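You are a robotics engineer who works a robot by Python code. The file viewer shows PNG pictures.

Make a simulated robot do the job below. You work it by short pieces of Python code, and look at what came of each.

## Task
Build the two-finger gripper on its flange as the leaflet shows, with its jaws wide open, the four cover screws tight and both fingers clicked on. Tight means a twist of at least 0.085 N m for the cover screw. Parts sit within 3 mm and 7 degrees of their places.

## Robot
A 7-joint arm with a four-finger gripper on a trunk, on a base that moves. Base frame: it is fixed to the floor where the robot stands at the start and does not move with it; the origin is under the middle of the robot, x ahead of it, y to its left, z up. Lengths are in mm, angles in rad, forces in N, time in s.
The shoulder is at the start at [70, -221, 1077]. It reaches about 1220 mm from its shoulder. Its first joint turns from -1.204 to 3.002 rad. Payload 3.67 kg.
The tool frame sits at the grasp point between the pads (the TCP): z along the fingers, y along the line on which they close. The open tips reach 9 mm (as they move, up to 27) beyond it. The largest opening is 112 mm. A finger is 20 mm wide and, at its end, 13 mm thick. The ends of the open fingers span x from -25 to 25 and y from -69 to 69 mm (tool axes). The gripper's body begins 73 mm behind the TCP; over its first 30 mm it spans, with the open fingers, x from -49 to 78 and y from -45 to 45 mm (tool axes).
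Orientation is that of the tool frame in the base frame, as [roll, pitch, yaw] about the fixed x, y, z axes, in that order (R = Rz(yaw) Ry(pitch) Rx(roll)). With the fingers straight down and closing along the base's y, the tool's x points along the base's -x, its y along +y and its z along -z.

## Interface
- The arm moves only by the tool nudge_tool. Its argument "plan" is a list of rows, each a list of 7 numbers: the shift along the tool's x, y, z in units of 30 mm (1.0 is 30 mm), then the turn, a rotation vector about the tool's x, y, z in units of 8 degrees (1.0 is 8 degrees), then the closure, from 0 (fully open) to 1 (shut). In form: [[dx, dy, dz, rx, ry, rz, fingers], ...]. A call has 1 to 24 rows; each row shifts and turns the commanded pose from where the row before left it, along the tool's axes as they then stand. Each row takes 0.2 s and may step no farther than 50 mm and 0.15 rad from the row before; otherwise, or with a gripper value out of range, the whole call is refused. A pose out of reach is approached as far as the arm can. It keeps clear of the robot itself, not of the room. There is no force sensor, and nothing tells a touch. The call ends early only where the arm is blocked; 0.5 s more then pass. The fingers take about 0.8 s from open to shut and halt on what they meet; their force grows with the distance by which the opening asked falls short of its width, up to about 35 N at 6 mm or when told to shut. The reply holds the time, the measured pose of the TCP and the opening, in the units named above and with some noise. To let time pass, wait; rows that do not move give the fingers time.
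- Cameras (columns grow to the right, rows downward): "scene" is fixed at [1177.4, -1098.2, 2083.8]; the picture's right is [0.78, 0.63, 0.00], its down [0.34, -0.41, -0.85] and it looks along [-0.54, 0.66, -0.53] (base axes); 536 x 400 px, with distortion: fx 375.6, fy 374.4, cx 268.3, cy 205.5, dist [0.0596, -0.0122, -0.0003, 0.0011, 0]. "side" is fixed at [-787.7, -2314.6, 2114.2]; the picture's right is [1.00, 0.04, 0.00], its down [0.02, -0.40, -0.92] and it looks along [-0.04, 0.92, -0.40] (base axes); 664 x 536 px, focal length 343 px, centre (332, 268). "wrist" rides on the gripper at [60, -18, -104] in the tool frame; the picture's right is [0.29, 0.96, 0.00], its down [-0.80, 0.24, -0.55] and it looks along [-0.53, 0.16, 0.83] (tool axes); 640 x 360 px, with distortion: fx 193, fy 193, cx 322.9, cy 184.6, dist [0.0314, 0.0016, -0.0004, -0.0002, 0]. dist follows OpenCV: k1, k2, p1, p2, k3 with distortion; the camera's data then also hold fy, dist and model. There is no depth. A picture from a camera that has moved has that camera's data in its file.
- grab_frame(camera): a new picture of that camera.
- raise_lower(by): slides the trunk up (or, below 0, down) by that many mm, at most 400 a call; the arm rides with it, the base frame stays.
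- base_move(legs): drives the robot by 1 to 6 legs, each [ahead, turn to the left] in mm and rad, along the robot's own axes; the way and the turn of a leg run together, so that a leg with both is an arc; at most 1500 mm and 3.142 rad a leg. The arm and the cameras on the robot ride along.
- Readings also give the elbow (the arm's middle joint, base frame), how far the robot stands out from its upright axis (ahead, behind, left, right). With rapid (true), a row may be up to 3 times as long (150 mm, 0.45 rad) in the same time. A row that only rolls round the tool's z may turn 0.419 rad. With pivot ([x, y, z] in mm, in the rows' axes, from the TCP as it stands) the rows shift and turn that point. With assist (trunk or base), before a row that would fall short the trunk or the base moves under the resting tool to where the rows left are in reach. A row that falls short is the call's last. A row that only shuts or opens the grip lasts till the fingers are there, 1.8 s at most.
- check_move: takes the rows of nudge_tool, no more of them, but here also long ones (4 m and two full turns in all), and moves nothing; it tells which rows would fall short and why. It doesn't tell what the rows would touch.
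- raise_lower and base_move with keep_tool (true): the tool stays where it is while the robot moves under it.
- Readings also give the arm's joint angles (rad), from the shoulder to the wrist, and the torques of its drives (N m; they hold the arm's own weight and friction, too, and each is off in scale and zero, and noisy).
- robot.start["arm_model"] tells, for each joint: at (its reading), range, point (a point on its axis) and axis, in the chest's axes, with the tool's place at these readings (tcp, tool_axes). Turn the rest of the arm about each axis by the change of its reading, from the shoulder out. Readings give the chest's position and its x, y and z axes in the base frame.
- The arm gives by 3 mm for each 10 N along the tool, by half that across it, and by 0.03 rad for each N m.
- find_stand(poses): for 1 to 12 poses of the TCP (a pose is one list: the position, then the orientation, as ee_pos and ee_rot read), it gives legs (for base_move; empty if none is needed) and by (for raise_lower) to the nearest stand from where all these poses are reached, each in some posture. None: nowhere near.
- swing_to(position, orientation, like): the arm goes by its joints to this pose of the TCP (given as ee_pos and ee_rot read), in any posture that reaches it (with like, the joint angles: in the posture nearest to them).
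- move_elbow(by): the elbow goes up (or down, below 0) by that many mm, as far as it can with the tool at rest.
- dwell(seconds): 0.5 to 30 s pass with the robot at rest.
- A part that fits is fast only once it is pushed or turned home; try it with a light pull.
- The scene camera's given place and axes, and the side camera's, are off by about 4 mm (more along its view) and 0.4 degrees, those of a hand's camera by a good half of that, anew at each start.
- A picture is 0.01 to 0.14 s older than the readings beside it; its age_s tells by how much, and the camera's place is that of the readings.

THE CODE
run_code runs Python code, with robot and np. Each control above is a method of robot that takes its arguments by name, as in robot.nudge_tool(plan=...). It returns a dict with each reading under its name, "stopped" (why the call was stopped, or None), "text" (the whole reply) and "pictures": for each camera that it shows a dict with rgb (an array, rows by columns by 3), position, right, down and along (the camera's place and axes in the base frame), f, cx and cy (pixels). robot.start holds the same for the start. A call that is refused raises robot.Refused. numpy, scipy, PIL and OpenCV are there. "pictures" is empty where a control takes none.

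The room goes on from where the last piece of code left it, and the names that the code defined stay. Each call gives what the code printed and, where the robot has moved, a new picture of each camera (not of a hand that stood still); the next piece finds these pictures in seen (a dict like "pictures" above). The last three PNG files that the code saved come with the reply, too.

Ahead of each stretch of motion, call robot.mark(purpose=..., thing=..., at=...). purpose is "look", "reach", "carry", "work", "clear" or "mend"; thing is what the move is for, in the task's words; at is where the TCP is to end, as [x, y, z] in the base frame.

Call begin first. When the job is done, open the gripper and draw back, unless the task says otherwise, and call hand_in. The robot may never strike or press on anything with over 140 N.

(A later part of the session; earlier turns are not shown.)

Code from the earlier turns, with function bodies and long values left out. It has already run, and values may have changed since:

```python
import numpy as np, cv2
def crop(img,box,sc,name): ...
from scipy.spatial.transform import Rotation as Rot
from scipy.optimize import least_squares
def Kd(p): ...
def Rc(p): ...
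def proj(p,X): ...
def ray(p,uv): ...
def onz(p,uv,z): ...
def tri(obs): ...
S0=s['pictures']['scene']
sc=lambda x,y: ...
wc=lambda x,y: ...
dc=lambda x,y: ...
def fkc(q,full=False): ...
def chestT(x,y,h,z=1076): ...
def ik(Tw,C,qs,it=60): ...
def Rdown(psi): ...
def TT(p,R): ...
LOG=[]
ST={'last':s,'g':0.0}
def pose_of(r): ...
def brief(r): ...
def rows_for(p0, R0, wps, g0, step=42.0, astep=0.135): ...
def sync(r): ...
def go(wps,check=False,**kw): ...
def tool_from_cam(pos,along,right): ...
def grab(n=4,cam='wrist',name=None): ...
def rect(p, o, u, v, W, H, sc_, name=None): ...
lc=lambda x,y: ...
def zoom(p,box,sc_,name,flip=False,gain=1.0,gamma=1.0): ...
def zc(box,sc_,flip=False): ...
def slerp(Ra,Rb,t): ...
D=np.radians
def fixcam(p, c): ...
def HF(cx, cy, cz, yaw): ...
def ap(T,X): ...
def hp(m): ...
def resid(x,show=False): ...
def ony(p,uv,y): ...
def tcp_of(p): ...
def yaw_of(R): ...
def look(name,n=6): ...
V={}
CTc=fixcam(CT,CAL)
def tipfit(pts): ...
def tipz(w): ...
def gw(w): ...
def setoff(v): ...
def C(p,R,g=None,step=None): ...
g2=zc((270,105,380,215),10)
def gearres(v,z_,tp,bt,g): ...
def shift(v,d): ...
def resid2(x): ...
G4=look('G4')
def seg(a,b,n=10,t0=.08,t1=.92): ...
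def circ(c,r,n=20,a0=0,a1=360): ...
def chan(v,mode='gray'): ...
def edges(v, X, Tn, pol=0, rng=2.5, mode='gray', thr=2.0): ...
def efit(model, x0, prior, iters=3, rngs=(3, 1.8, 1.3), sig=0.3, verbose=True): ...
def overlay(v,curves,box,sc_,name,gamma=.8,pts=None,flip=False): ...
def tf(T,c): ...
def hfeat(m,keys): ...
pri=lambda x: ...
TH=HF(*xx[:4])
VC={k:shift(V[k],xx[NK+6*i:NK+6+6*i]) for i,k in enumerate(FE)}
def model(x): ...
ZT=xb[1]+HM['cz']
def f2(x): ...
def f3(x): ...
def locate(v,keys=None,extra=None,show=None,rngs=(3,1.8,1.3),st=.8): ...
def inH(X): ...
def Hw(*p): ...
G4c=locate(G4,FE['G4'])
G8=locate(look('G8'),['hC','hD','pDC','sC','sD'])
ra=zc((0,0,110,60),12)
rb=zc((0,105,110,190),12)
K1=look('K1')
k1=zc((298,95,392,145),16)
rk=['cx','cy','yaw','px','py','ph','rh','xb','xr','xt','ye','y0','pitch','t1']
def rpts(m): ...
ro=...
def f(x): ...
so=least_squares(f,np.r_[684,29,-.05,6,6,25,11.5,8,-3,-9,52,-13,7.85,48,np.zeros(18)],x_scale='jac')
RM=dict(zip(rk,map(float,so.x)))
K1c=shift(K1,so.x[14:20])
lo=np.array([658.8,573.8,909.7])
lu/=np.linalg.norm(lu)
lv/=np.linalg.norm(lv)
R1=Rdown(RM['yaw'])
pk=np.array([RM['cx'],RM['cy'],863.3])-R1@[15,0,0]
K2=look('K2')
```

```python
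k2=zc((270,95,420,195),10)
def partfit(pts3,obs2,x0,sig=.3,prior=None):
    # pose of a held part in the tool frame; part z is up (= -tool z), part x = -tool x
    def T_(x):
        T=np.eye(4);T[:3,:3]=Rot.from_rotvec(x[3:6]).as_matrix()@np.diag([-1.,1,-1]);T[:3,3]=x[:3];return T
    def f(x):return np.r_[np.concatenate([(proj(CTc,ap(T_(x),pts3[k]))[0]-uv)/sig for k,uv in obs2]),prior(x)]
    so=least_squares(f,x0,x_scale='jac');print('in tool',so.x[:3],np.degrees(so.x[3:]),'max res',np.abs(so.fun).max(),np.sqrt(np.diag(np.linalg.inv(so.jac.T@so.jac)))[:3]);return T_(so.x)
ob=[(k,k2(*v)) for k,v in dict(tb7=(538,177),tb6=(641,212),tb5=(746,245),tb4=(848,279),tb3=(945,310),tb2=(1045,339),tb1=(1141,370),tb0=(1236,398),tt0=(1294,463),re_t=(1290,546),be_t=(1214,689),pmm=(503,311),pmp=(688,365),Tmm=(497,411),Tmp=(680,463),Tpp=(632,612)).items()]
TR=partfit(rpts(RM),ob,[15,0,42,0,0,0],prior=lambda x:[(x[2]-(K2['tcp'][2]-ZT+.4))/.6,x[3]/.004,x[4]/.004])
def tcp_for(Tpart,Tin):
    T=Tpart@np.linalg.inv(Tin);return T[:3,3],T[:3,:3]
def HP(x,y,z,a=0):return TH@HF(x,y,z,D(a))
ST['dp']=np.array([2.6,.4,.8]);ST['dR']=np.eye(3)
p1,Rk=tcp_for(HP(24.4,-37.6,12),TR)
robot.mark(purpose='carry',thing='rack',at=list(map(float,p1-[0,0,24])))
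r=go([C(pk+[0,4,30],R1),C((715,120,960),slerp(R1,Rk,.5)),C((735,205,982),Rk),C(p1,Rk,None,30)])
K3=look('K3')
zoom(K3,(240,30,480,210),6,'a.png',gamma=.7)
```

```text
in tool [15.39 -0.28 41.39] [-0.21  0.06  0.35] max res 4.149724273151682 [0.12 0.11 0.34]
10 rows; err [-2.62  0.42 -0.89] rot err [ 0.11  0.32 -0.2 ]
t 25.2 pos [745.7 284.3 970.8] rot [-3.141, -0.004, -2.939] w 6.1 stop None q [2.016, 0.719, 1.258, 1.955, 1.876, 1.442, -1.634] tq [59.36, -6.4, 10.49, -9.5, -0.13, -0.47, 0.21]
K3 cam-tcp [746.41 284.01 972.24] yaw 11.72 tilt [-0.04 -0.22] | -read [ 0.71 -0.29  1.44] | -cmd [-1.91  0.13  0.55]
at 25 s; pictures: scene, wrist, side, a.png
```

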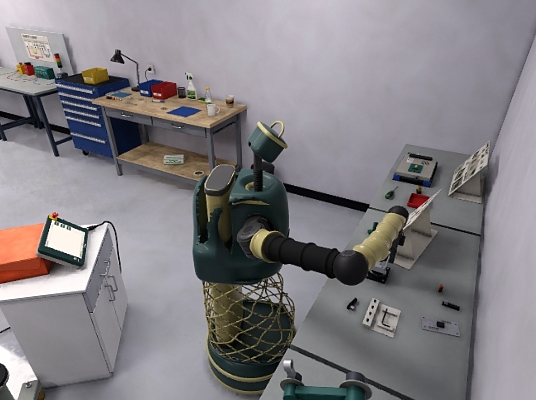

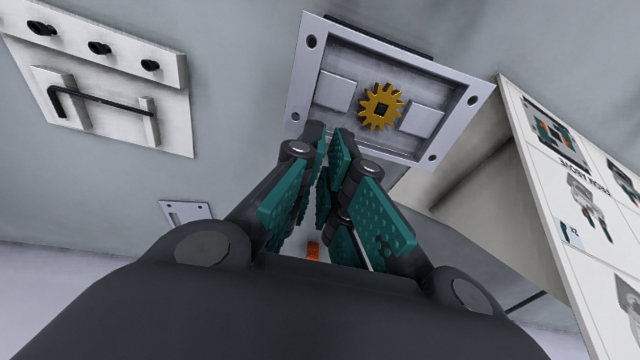

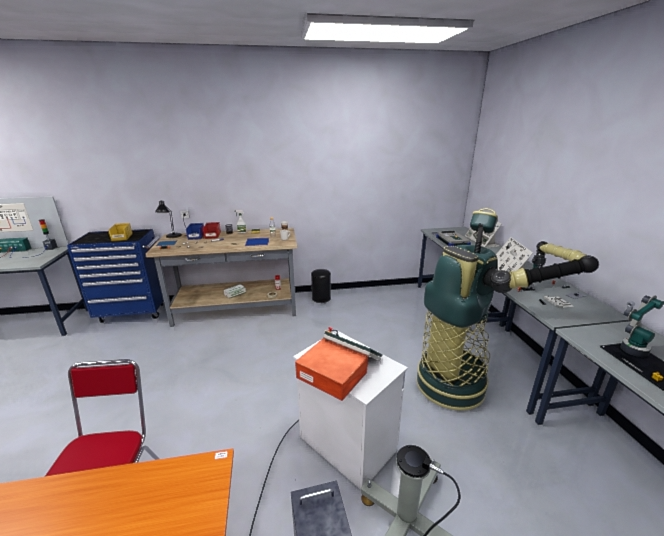

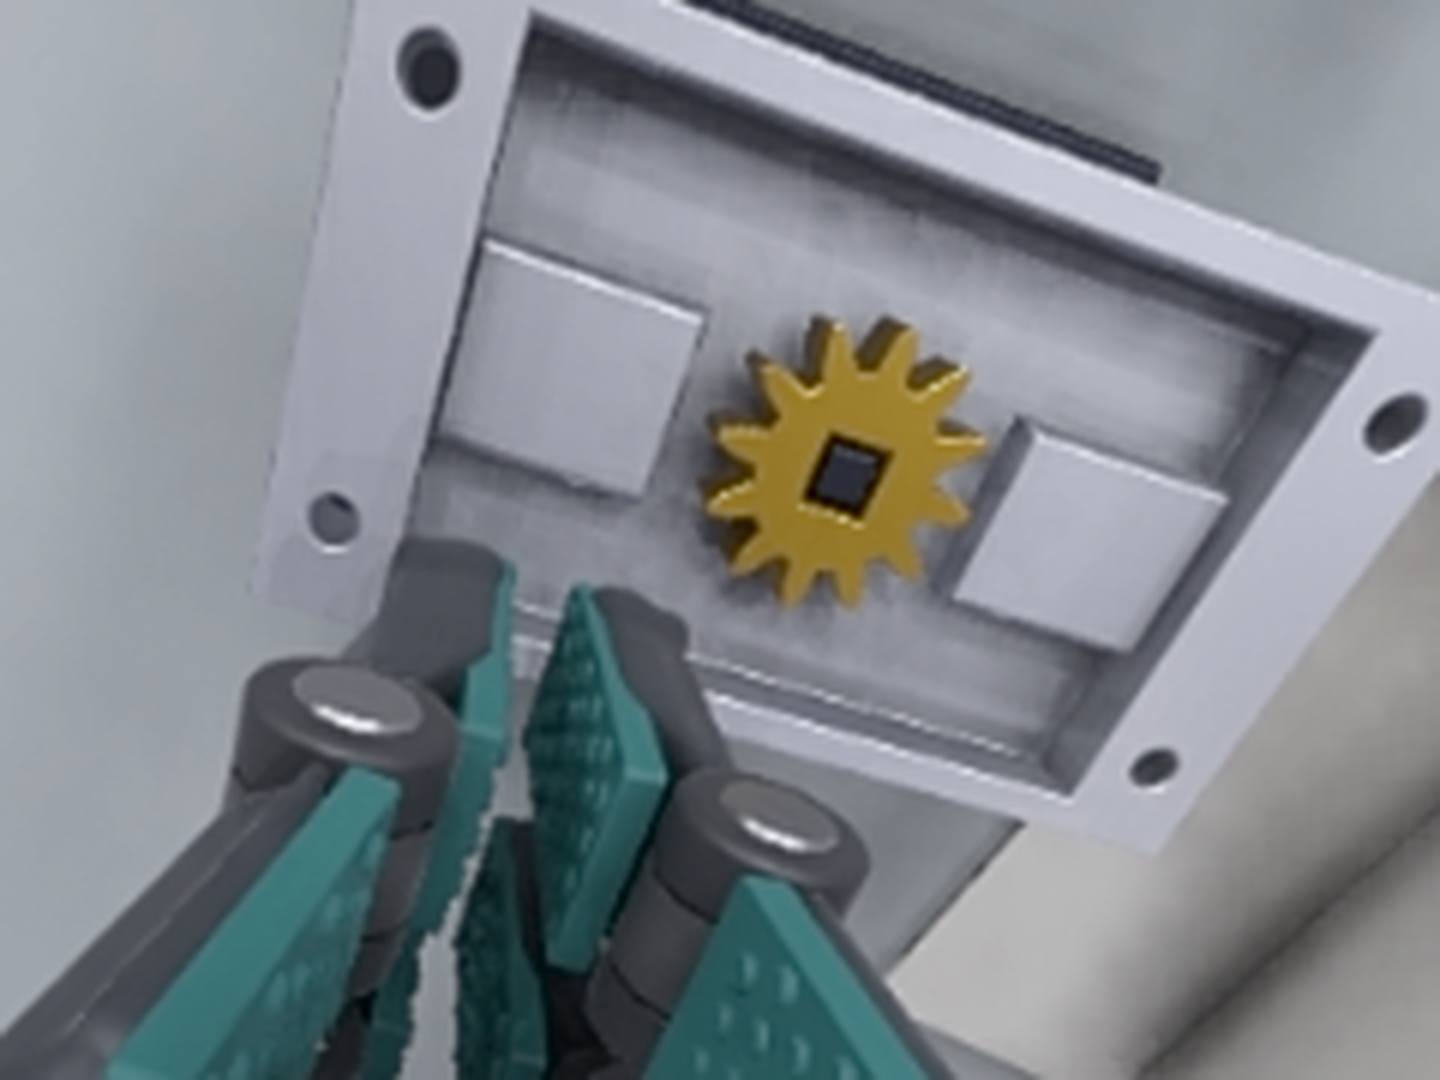

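```python
Sx=grab(8,'scene',name='S_drop');Dx=grab(8,'side')
zoom(Sx,(325,270,405,340),14,'a.png',gamma=.7)
zoom(S0,(325,270,405,340),14,'b.png',gamma=.7)
zoom(Dx,(515,275,585,320),16,'c.png',gamma=.7)
for r in LOG[-3:]:print(r['text'])
```

```text
time_s: 20.4
ee_pos: [700.8, 28.6, 897.4]
ee_rot: [-3.138, -0.002, 3.094]
gripper_width: 40.0
joint angles: [2.08, 1.281, 1.117, 2.386, 1.698, 1.497, -1.48]
joint torques: [36.97, -12.81, 7.9, -5.38, -0.2, -0.38, 0.18]
elbow: [682.4, -449.8, 1150.6]
joints allow a turn about the tool's z of: [4.363, -1.396]
trunk travel left (down, up): [-525.0, 315.0]
robot x, y, heading: [111.7, 33.6, 0.547]
stands out: [554.0, 280.0, 300.0, 797.0]
chest position: [116.0, 32.2, 1075.8]
chest axes: [[0.8531, 0.5217, -0.0002], [-0.5217, 0.8531, 0.0005], [0.0004, -0.0003, 1.0]]
time_s: 22.7
ee_pos: [701.0, 25.7, 862.2]
ee_rot: [-3.14, 0.006, 3.087]
gripper_width: 14.0
joint angles: [2.04, 1.286, 1.075, 2.396, 1.621, 1.452, -1.463]
joint torques: [38.35, -11.9, 8.37, -4.48, -0.01, -0.26, 0.09]
elbow: [685.7, -452.2, 1140.5]
joints allow a turn about the tool's z of: [4.363, -1.396]
trunk travel left (down, up): [-525.0, 315.0]
robot x, y, heading: [111.7, 33.6, 0.548]
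stands out: [552.0, 280.0, 300.0, 798.0]
chest position: [116.1, 32.1, 1075.8]
chest axes: [[0.853, 0.5218, -0.0002], [-0.5218, 0.853, 0.0007], [0.0005, -0.0004, 1.0]]
time_s: 25.2
ee_pos: [745.7, 284.3, 970.8]
ee_rot: [-3.141, -0.004, -2.939]
gripper_width: 6.1
joint angles: [2.016, 0.719, 1.258, 1.955, 1.876, 1.442, -1.634]
joint torques: [59.36, -6.4, 10.49, -9.5, -0.13, -0.47, 0.21]
elbow: [777.7, -190.6, 1241.5]
joints allow a turn about the tool's z of: [5.236, -1.396]
trunk travel left (down, up): [-525.0, 315.0]
robot x, y, heading: [111.7, 33.6, 0.547]
stands out: [726.0, 280.0, 300.0, 626.0]
chest position: [115.8, 32.0, 1076.3]
chest axes: [[0.8532, 0.5216, 0.0001], [-0.5216, 0.8532, 0.0007], [0.0003, -0.0006, 1.0]]
at 25 s; pictures: a.png, b.png, c.png
```

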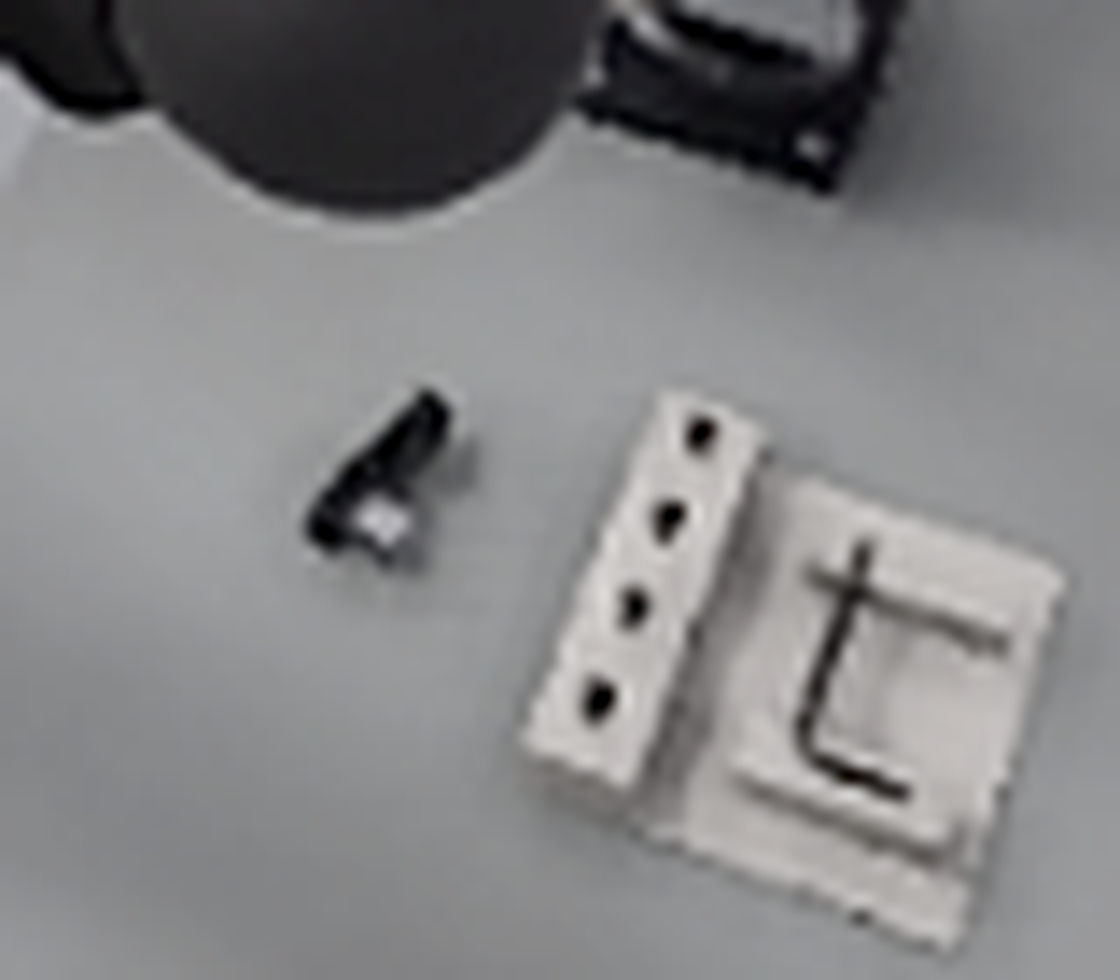

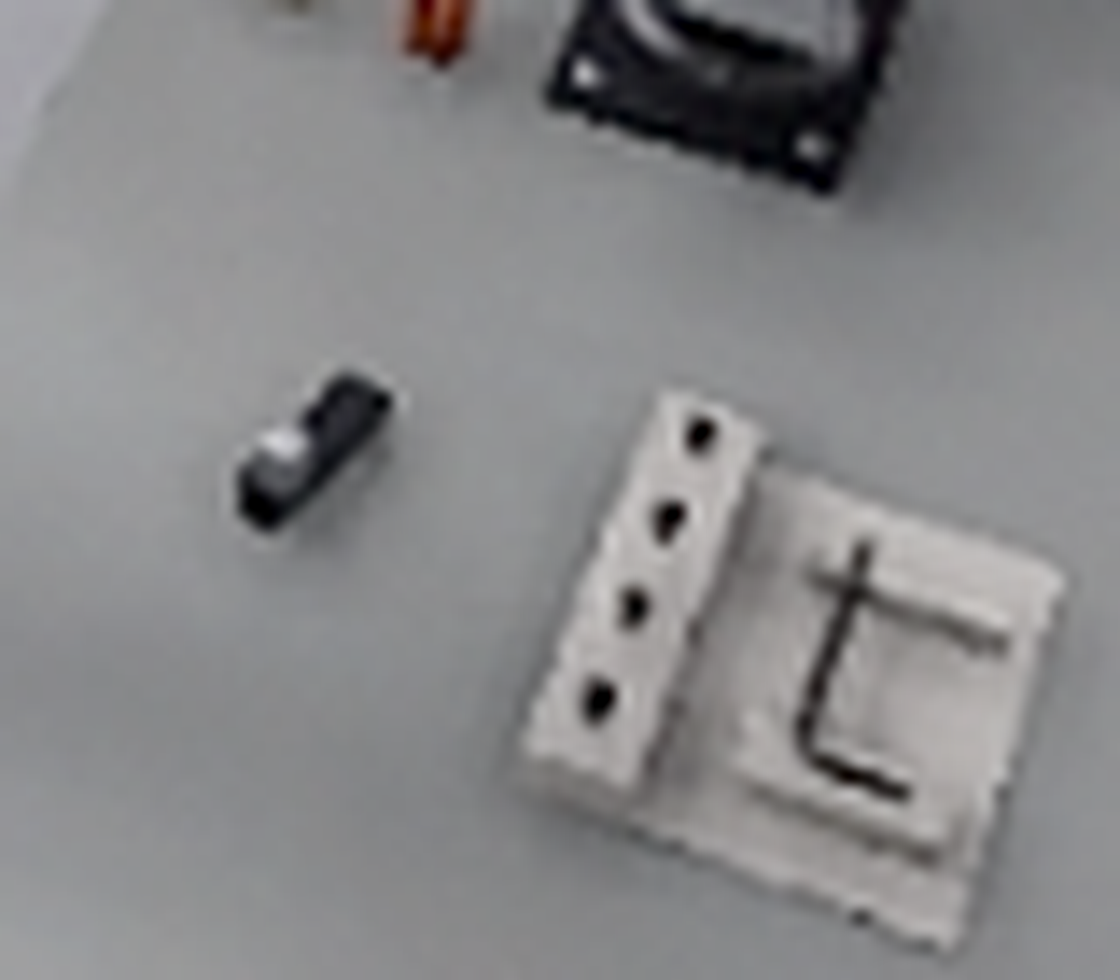

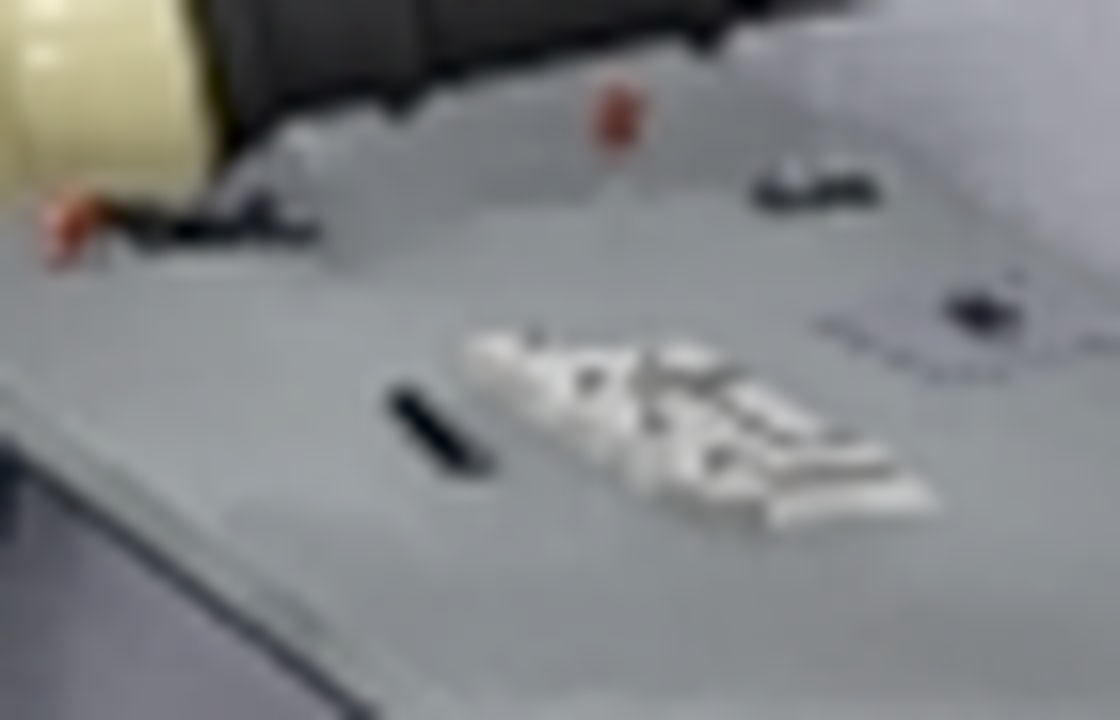

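```python
def onx(p,uv,x):
    v=ray(p,uv)[0];o=np.array(p['position']);return o+v*(x-o[0])/v[0]
print('K2 left tip',onx(CTc,k2(508,263),24.86),'root',onx(CTc,k2(470,552),24.86))
print('K2 right tip',onx(CTc,k2(708,331),24.86),'root',onx(CTc,k2(815,655),24.86),'far tip',onx(CTc,k2(570,718),-4.93),onx(CTc,k2(500,920),-24.86),onx(CTc,k2(630,612),4.93))
print('G3 left tip',onx(CTc,g2(383,125),24.86),'root',onx(CTc,g2(280,392),24.86))
print('G3 right tip',onx(CTc,g2(828,268),24.86),'root',onx(CTc,g2(980,597),24.86))
print('G2 left tip',onx(CTc,g2(248,90),24.86),'root',onx(CTc,g2(78,342),24.86))
k3=zc((240,30,480,210),6)
print('K3 left tip',onx(CTc,k3(517,568),24.86),'root',onx(CTc,k3(500,735),24.86))
print('K3 right tip',onx(CTc,k3(577,584),24.86),'root',onx(CTc,k3(630,775),24.86))
sx=zc((325,270,405,340),14)
print(onz(S0,[sx(255,528),sx(392,405),sx(283,445)],825),onz(S0,[sx(325,548),sx(452,420),sx(385,520)],825))
zoom(K2,(290,105,370,235),10,'a.png',gamma=.5)
zoom(K3,(290,105,370,235),10,'b.png',gamma=.5)
```

```text
K2 left tip [24.86 -7.03 26.88] root [ 24.86  -8.41 -19.72]
K2 right tip [24.86  6.51 25.29] root [ 24.86   7.89 -20.53] far tip [-4.93  6.44 25.53] [-24.86   6.85  27.36] [ 4.93  7.75 24.32]
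G3 left tip [ 24.86 -15.31  26.8 ] root [ 24.86 -17.11 -18.98]
G3 right tip [24.86 14.84 25.12] root [ 24.86  16.11 -20.15]
G2 left tip [ 24.86 -23.88  25.37] root [ 24.86 -25.86 -19.68]
K3 left tip [24.86 -3.47 23.08] root [ 24.86  -5.48 -20.3 ]
K3 right tip [24.86  3.25 23.88] root [ 24.86   4.7  -21.02]
[[693.7   11.04 825.  ]
 [701.6   84.75 825.  ]
 [683.26  47.3  825.  ]] [[714.48  17.7  825.  ]
 [719.42  91.16 825.  ]
 [723.28  39.84 825.  ]]
at 25 s; pictures: a.png, b.png
```

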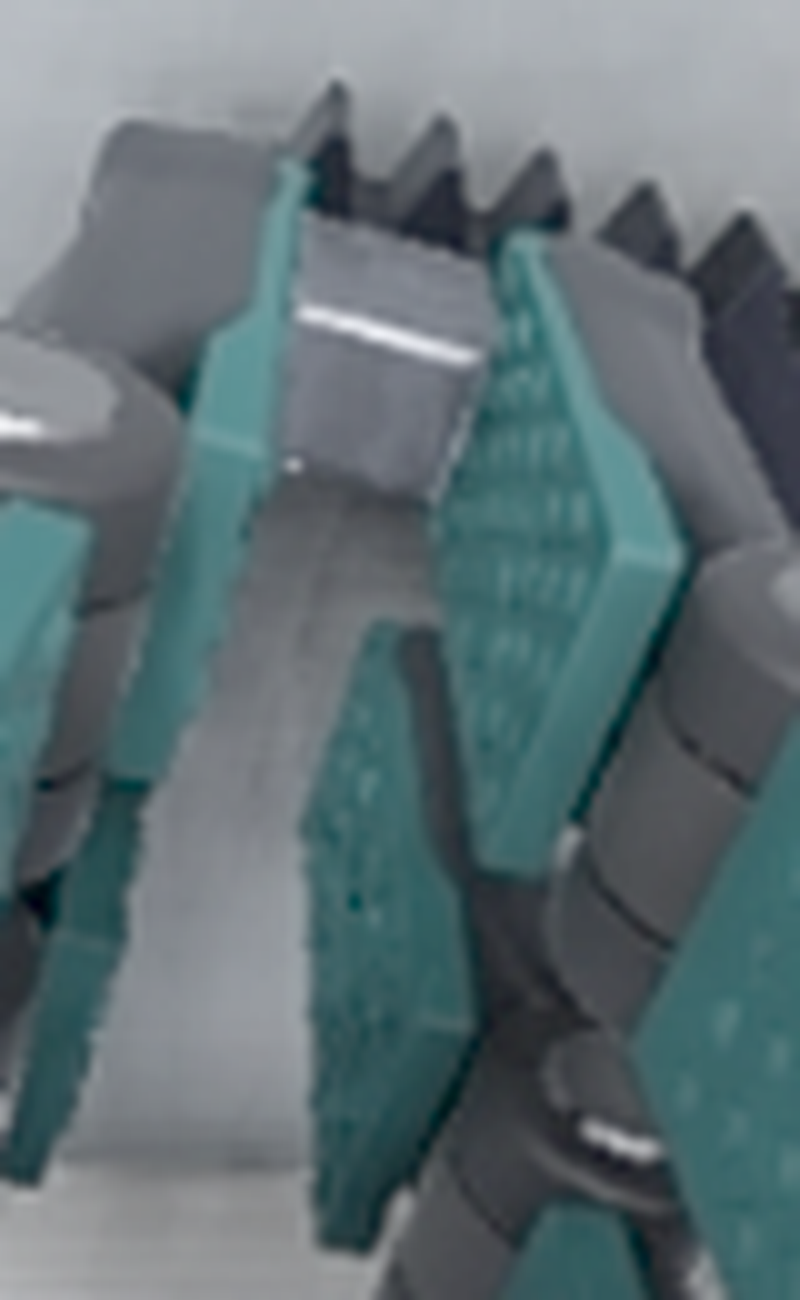

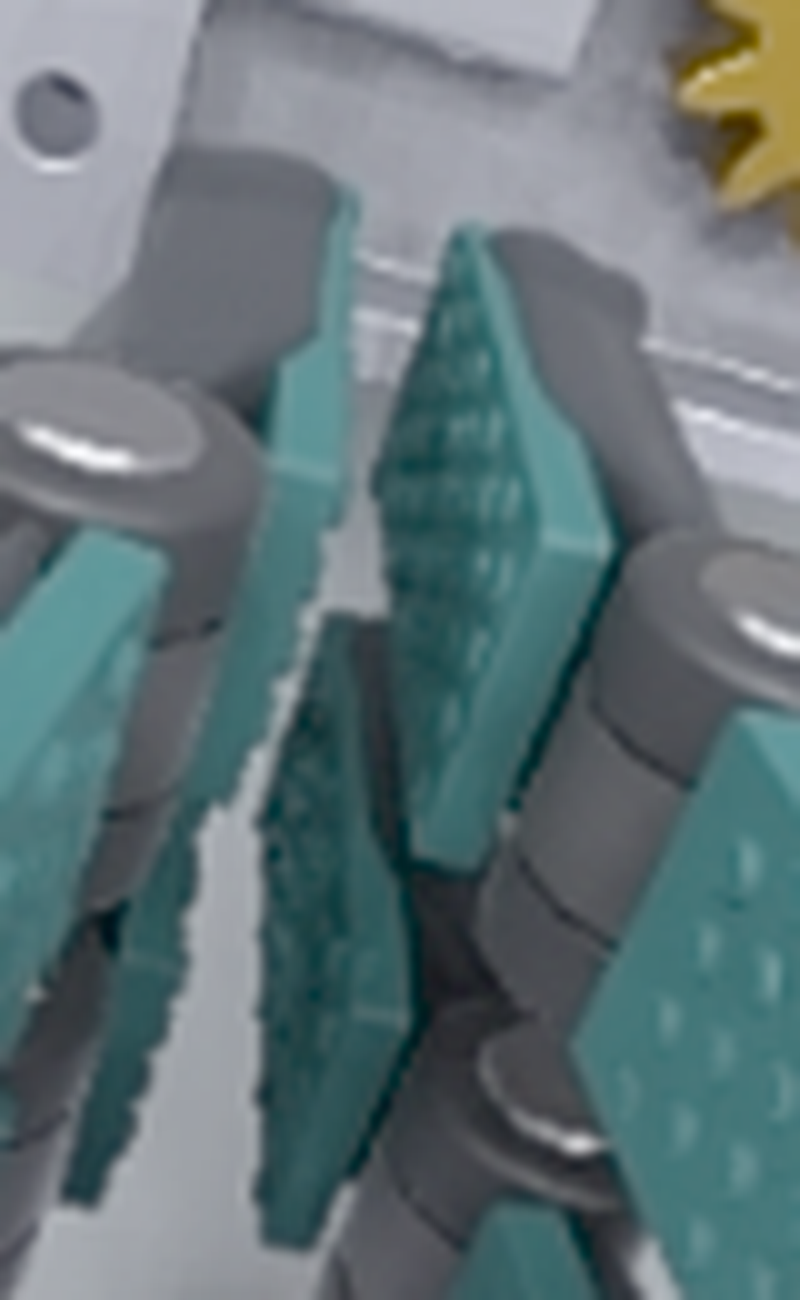

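```python
def rows_for(p0,R0,wps,g0,step=42.,astep=0.135):
    # the grip changes in one step at the head of a leg (small changes would make it jitter)
    rows=[];p,R,g=np.array(p0,float),R0,g0
    for w in wps:
        p1,R1,g1=np.array(w[0],float),w[1],w[2]; st=w[3] if len(w)>3 else step
        if R1 is None:R1=R
        if g1 is None:g1=g
        rv=Rot.from_matrix(R.T@R1).as_rotvec()
        n=max(1,int(np.ceil(max(np.linalg.norm(p1-p)/st,np.linalg.norm(rv)/astep)-1e-6)))
        Rk=R
        for k in range(n):
            d=Rk.T@((p1-p)/n)
            rows.append([*[round(float(a),6) for a in d/30],*[round(float(a),6) for a in rv/n/np.radians(8)],round(float(g1),4)])
            Rk=Rk@Rot.from_rotvec(rv/n).as_matrix()
        p,R,g=p1,R1,g1
    return rows,p,R,g
g8c=zc((0,20,180,185),8)
zoom(G4,(0,25,180,190),8,'a.png',gamma=.9)
CH=chestT(115.8,32.1,0.548)
q=np.array(ST['last']['joint angles'])
def Ry(a):return Rot.from_euler('y',a).as_matrix()
def Rz(a):return Rot.from_euler('z',a).as_matrix()
for ps,p in [(-50,(730,200,960)),(-120,(700,100,930)),(-183,(741,33,850))]:
    q,e,el=ik(TT(p,Rdown(D(ps))),CH,q);print(q,e,el)
qp=q.copy()
for yawd,pe in [(110,(640,110,850)),(90,(660,110,850)),(125,(640,110,850))]:
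    q=qp.copy();print(yawd)
    for t in np.linspace(0,1,7)[1:]:
        R=Rz(D(-3+yawd*t))@Ry(-D(68*t))@Rdown(np.pi);p=np.array([741,33,870])*(1-t)+np.array(pe)*t
        q,e,el=ik(TT(p,R),CH,q);print(q,round(e,3),el,p-221*R[:,2])
```

```text
[ 2.13  0.86  1.13  2.12  1.88  1.39 -0.57] 5.889272801800788e-07 [ 755.43 -274.96 1254.99]
[2.25 1.06 0.97 2.31 1.82 1.37 0.63] 1.2989362022476401e-05 [ 717.07 -373.14 1238.05]
[2.23 1.2  0.81 2.3  1.65 1.32 1.6 ] 3.221771076886703e-07 [ 694.01 -432.25 1185.67]
110
[2.27 1.21 0.82 2.42 1.45 1.31 1.45] 0.0 [ 690.4  -434.7  1191.74] [ 682.28   34.35 1083.36]
[2.26 1.27 0.8  2.51 1.21 1.21 1.26] 0.049 [ 677.44 -457.26 1170.36] [ 636.45   11.45 1067.26]
[2.24 1.41 0.76 2.51 1.01 1.03 0.97] 0.209 [ 642.38 -502.59 1122.88] [ 614.42  -25.88 1043.22]
[2.22 1.56 0.72 2.51 1.01 0.74 0.56] 0.21 [ 595.56 -543.47 1071.7 ] [ 620.77  -63.68 1012.03]
[ 2.16  1.62  0.69  2.51  1.45  0.44 -0.15] 0.019 [ 575.61 -556.57 1052.9 ] [652.54 -87.43 974.77]
[ 2.14  1.53  0.61  2.39  2.54  0.42 -1.39] 0.0 [ 604.63 -536.8  1073.39] [699.91 -85.95 932.79]
90
[2.27 1.2  0.81 2.42 1.46 1.31 1.5 ] 0.0 [ 692.04 -431.71 1194.11] [ 685.02   36.8  1083.36]
[2.26 1.24 0.79 2.51 1.2  1.24 1.39] 0.027 [ 684.68 -445.89 1179.85] [ 638.12   20.   1067.26]
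[2.24 1.35 0.76 2.51 0.94 1.11 1.22] 0.212 [ 660.25 -482.34 1142.17] [ 608.66  -11.19 1043.22]
[2.21 1.5  0.71 2.51 0.76 0.87 0.97] 0.292 [ 616.59 -527.26 1090.46] [ 601.4   -47.49 1012.03]
[2.16 1.6  0.67 2.51 0.75 0.52 0.65] 0.202 [ 579.25 -554.27 1055.09] [616.44 -78.44 974.77]
[ 1.96  1.6   0.77  2.5   1.39  0.15 -0.17] 0.0 [ 578.05 -555.09 1055.46] [649.28 -94.63 932.79]
125
[2.27 1.21 0.82 2.42 1.45 1.3  1.4 ] 0.0 [ 689.16 -437.   1189.76] [ 682.82   32.53 1083.36]
[2.26 1.29 0.8  2.51 1.22 1.19 1.15] 0.04 [ 671.83 -465.53 1163.02] [ 640.84    5.46 1067.26]
[2.25 1.45 0.76 2.51 1.1  0.97 0.77] 0.157 [ 631.95 -513.1  1111.9 ] [ 627.78  -34.98 1043.22]
[2.22 1.57 0.73 2.51 1.27 0.68 0.2 ] 0.078 [ 591.84 -546.09 1068.7 ] [ 647.27  -70.61 1012.03]
[ 2.19  1.57  0.68  2.44  1.96  0.51 -0.72] 0.0 [ 591.77 -546.09 1066.26] [692.59 -83.98 974.77]
[ 2.07  1.42  0.69  2.29  2.74  0.67 -1.64] 0.0 [ 643.75 -503.5  1099.22] [748.58 -63.77 932.79]
at 25 s; pictures: a.png
```

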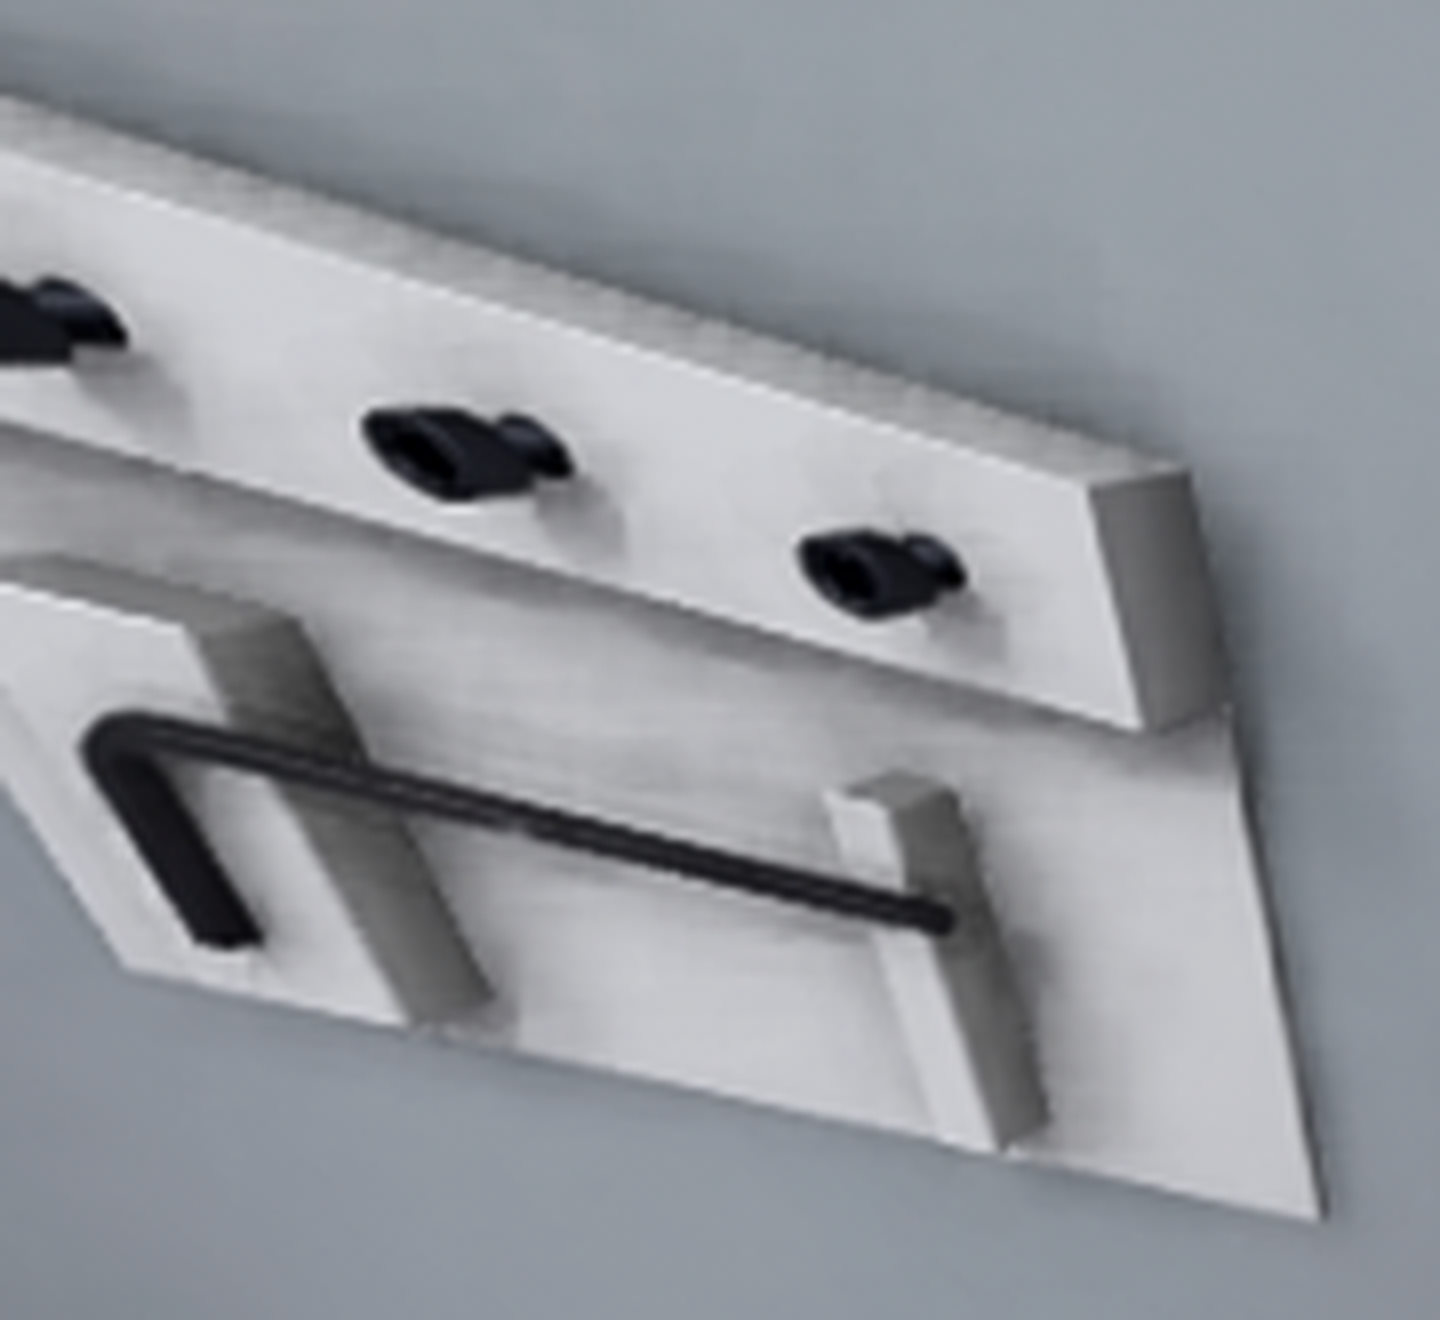

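```python
g4c=zc((0,25,180,190),8)
for n,a,b in [('blk top -x+y',(1170,525),(1088,485)),('blk bot -x+y',(1257,513),(1188,472)),('blk top +x+y',(1212,763),(1140,730)),('scr1',(935,610),(838,572)),('scr2',(545,497),(412,450))]:
    print(n,onz(G8,g8c(*a),ZT if 'bot' in n else 843 if 'top' in n else 855), tri([(G8,g8c(*a)),(G4c,g4c(*b))]))
print(onz(G8,[g8c(0,115),g8c(600,290)],ZT))
setoff(K3)
robot.mark(purpose='mend',thing='rack',at=[688,38,902])
r=go([C((730,200,965),Rdown(D(-50)),gw(34)),C((700,100,935),Rdown(D(-120))),C((688,38,902),Rdown(D(-183)))],astep=.147)
M1=look('M1')
zoom(M1,(240,50,400,170),9,'a.png',gamma=.55)
```

```text
blk top -x+y [[756.91 135.71 843.  ]] (array([754.57, 138.97, 847.96]), [array([0.1, 0.1]), array([-0.1, -0.1])])
blk bot -x+y [[760.32 131.56 820.34]] (array([759.2 , 133.32, 823.03]), [array([0.1, 0.2]), array([-0.2, -0.2])])
blk top +x+y [[787.77 140.91 843.  ]] (array([794.02, 134.6 , 832.84]), [array([-0., -0.]), array([0., 0.])])
scr1 [[775.73 118.83 855.  ]] (array([777.77, 116.38, 851.66]), [array([0.1, 0.1]), array([-0.1, -0.1])])
scr2 [[782.96  81.51 855.  ]] (array([780.79,  84.88, 858.56]), [array([0.1, 0.1]), array([-0.1, -0.1])])
[[784.97   4.96 820.34]
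 [772.16  59.65 820.34]]
25 rows; err [-1.41  0.33 -0.25] rot err [ 0.05 -0.09 -0.01]
t 31.0 pos [688.5  38.2 901.2] rot [-3.14, -0.004, -0.051] w 33.9 stop None q [2.29, 1.211, 0.88, 2.407, 1.724, 1.395, 1.698] tq [38.75, -15.89, 7.74, -6.54, -0.03, -0.21, 0.18]
M1 cam-tcp [689.8   38.93 900.15] yaw 177.05 tilt [0.25 0.34] | -read [ 1.3   0.73 -1.05] | -cmd [-0.11  1.06 -1.29]
at 31 s; pictures: scene, wrist, side, a.png
```

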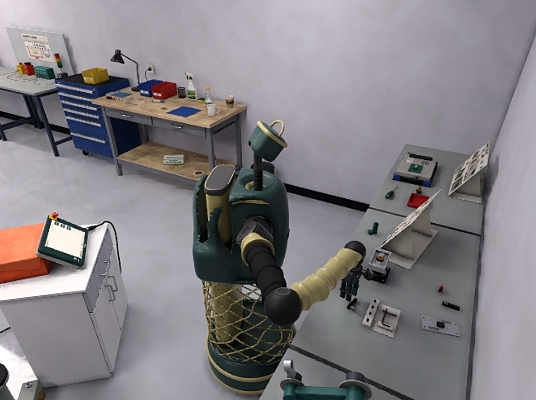

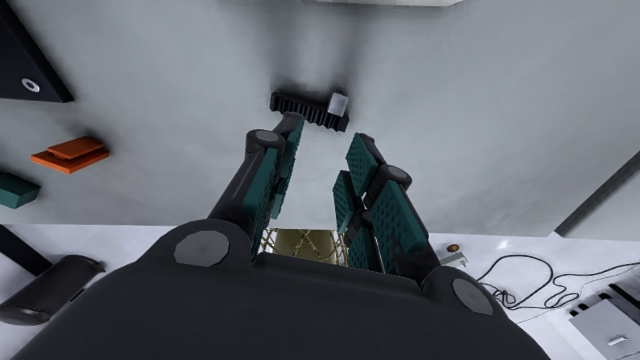

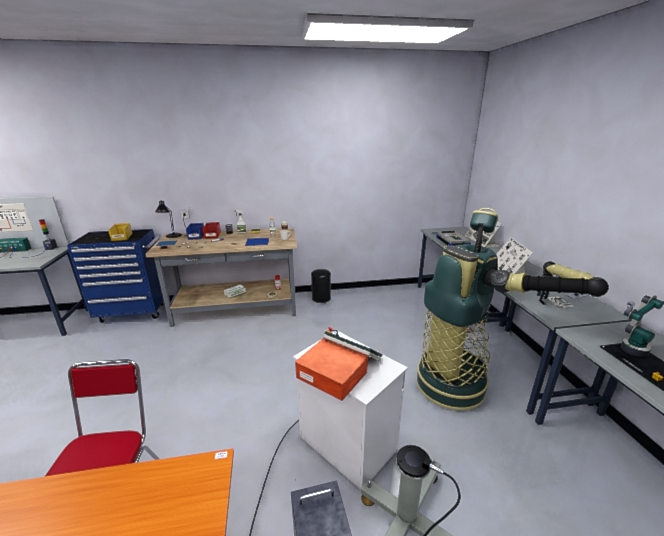

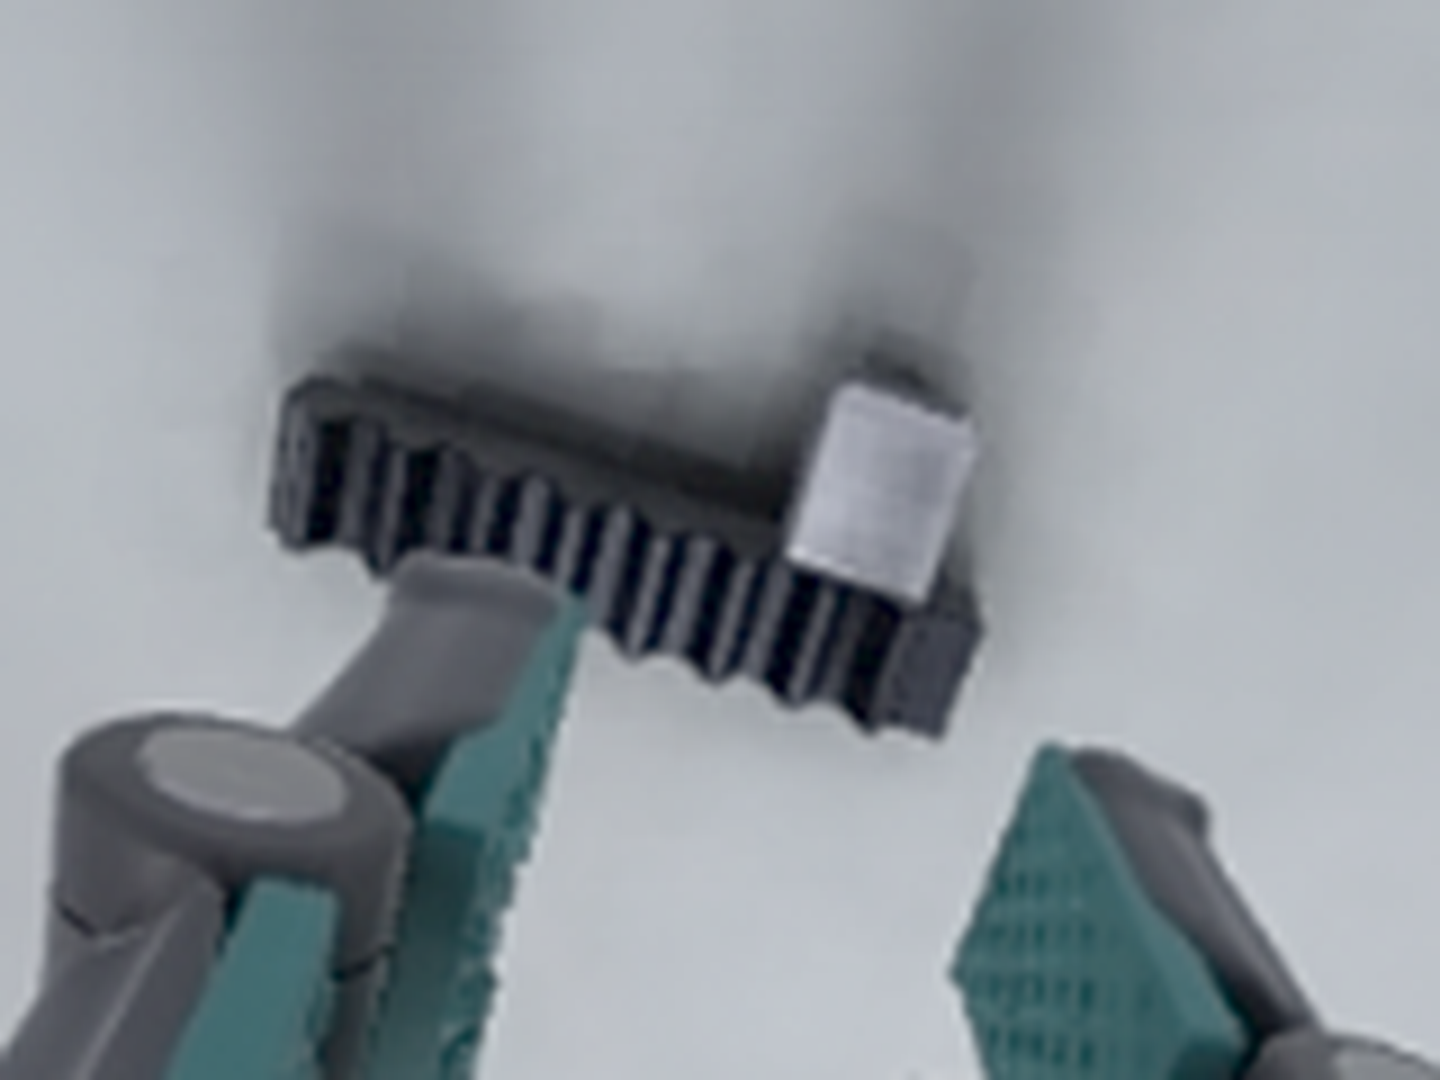

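```python
m1=zc((240,50,400,170),9);m=RM
Rback=np.array([[0,0,1],[0,1,0],[-1,0,0.]])
def Tl(x):return TT([x[0],x[1],ZT+m['xb']],Rz(x[2])@Rback)
ob=[((-m['px'],m['py'],m['rh']),(785,553)),((-m['px'],-m['py'],m['rh']),(922,602)),((-m['px'],m['py']-.3,m['ph']-1),(840,382)),((-m['px'],-m['py']+.3,m['ph']-1),(975,425)),
((m['xr'],m['y0'],m['rh']),(985,628)),((m['xr'],m['y0'],0),(945,742)),((m['xr'],m['ye'],0),(266,527)),((m['xr'],m['ye'],m['rh']),(283,398)),((m['xb'],m['ye'],m['rh']),(307,373)),
((m['xt'],m['t1']-7*m['pitch'],0),(873,737)),((m['xt'],m['t1']-6*m['pitch'],0),(797,710)),((m['xt'],m['t1']-5*m['pitch'],0),(715,686)),((m['xt'],m['t1']-4*m['pitch'],0),(633,662)),((m['xt'],m['t1'],0),(298,553))]
f=lambda x:np.concatenate([proj(M1,ap(Tl(x),X))[0]-m1(*uv) for X,uv in ob])
so=least_squares(f,[703,33,-.05]);print(so.x,np.degrees(so.x[2]),so.fun.reshape(-1,2).T)
TL=Tl(so.x);print('post tip',ap(TL,[0,0,m['ph']]),'rack top',ap(TL,[0,0,m['rh']]))
print('holder foot',onz(M1,[(300,0),(450,6),(462,2)],ZT),onz(M1,[(440,0)],845))
zoom(M1,(280,0,480,30),7,'a.png')
```

```text
[700.73  33.13  -0.06] -3.4557000158116695 [[-0.35  0.04  0.66  1.42 -0.22 -0.3  -0.08 -0.02  0.43 -0.14 -0.44 -0.22 -0.15 -0.73]
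 [ 1.41  1.05 -1.6  -0.89  0.35 -0.32 -0.21  0.29  0.78 -0.22  0.06 -0.05 -0.22 -0.04]]
post tip [[729.76  31.37 826.25]] rack top [[711.5   32.48 826.25]]
holder foot [[774.32  73.55 820.34]
 [794.58 -25.79 820.34]
 [797.92 -32.31 820.34]] [[789.31  -8.13 845.  ]]
at 31 s; pictures: a.png
```

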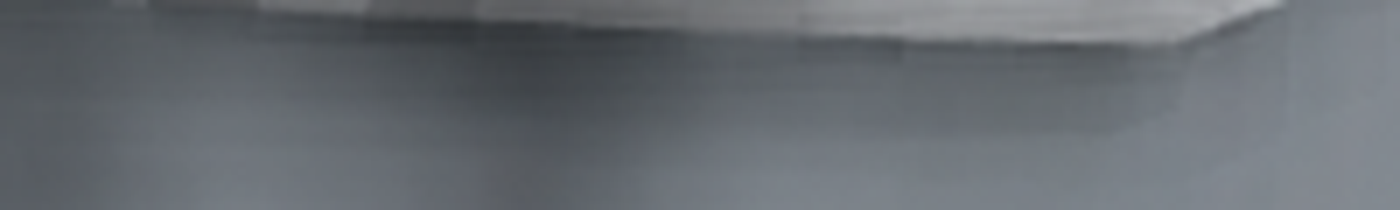

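```python
setoff(M1)
Rm=Rdown(so.x[2]+np.pi);pm=ap(TL,[0,0,37.5])[0];pm[2]=850.8
robot.mark(purpose='mend',thing='rack',at=list(map(float,pm)))
r=go([C(pm+[-2,0,26],Rm,gw(28)),C(pm,Rm,None,14)])
M2=look('M2')
zoom(M2,(240,130,400,260),9,'a.png',gamma=.5)
```

```text
4 rows; err [-1.67 -1.2  -0.99] rot err [0.06 0.14 0.1 ]
t 32.2 pos [736.6  28.6 851.1] rot [3.137, 0.004, -0.058] w 27.9 stop None q [2.22, 1.222, 0.829, 2.313, 1.649, 1.346, 1.611] tq [40.78, -15.5, 8.45, -4.86, -0.11, -0.34, 0.17]
M2 cam-tcp [736.07  29.24 851.38] yaw 176.51 tilt [-0.14 -0.14] | -read [-0.53  0.64  0.28] | -cmd [-2.21 -0.56 -0.71]
at 32 s; pictures: scene, wrist, side, a.png
```

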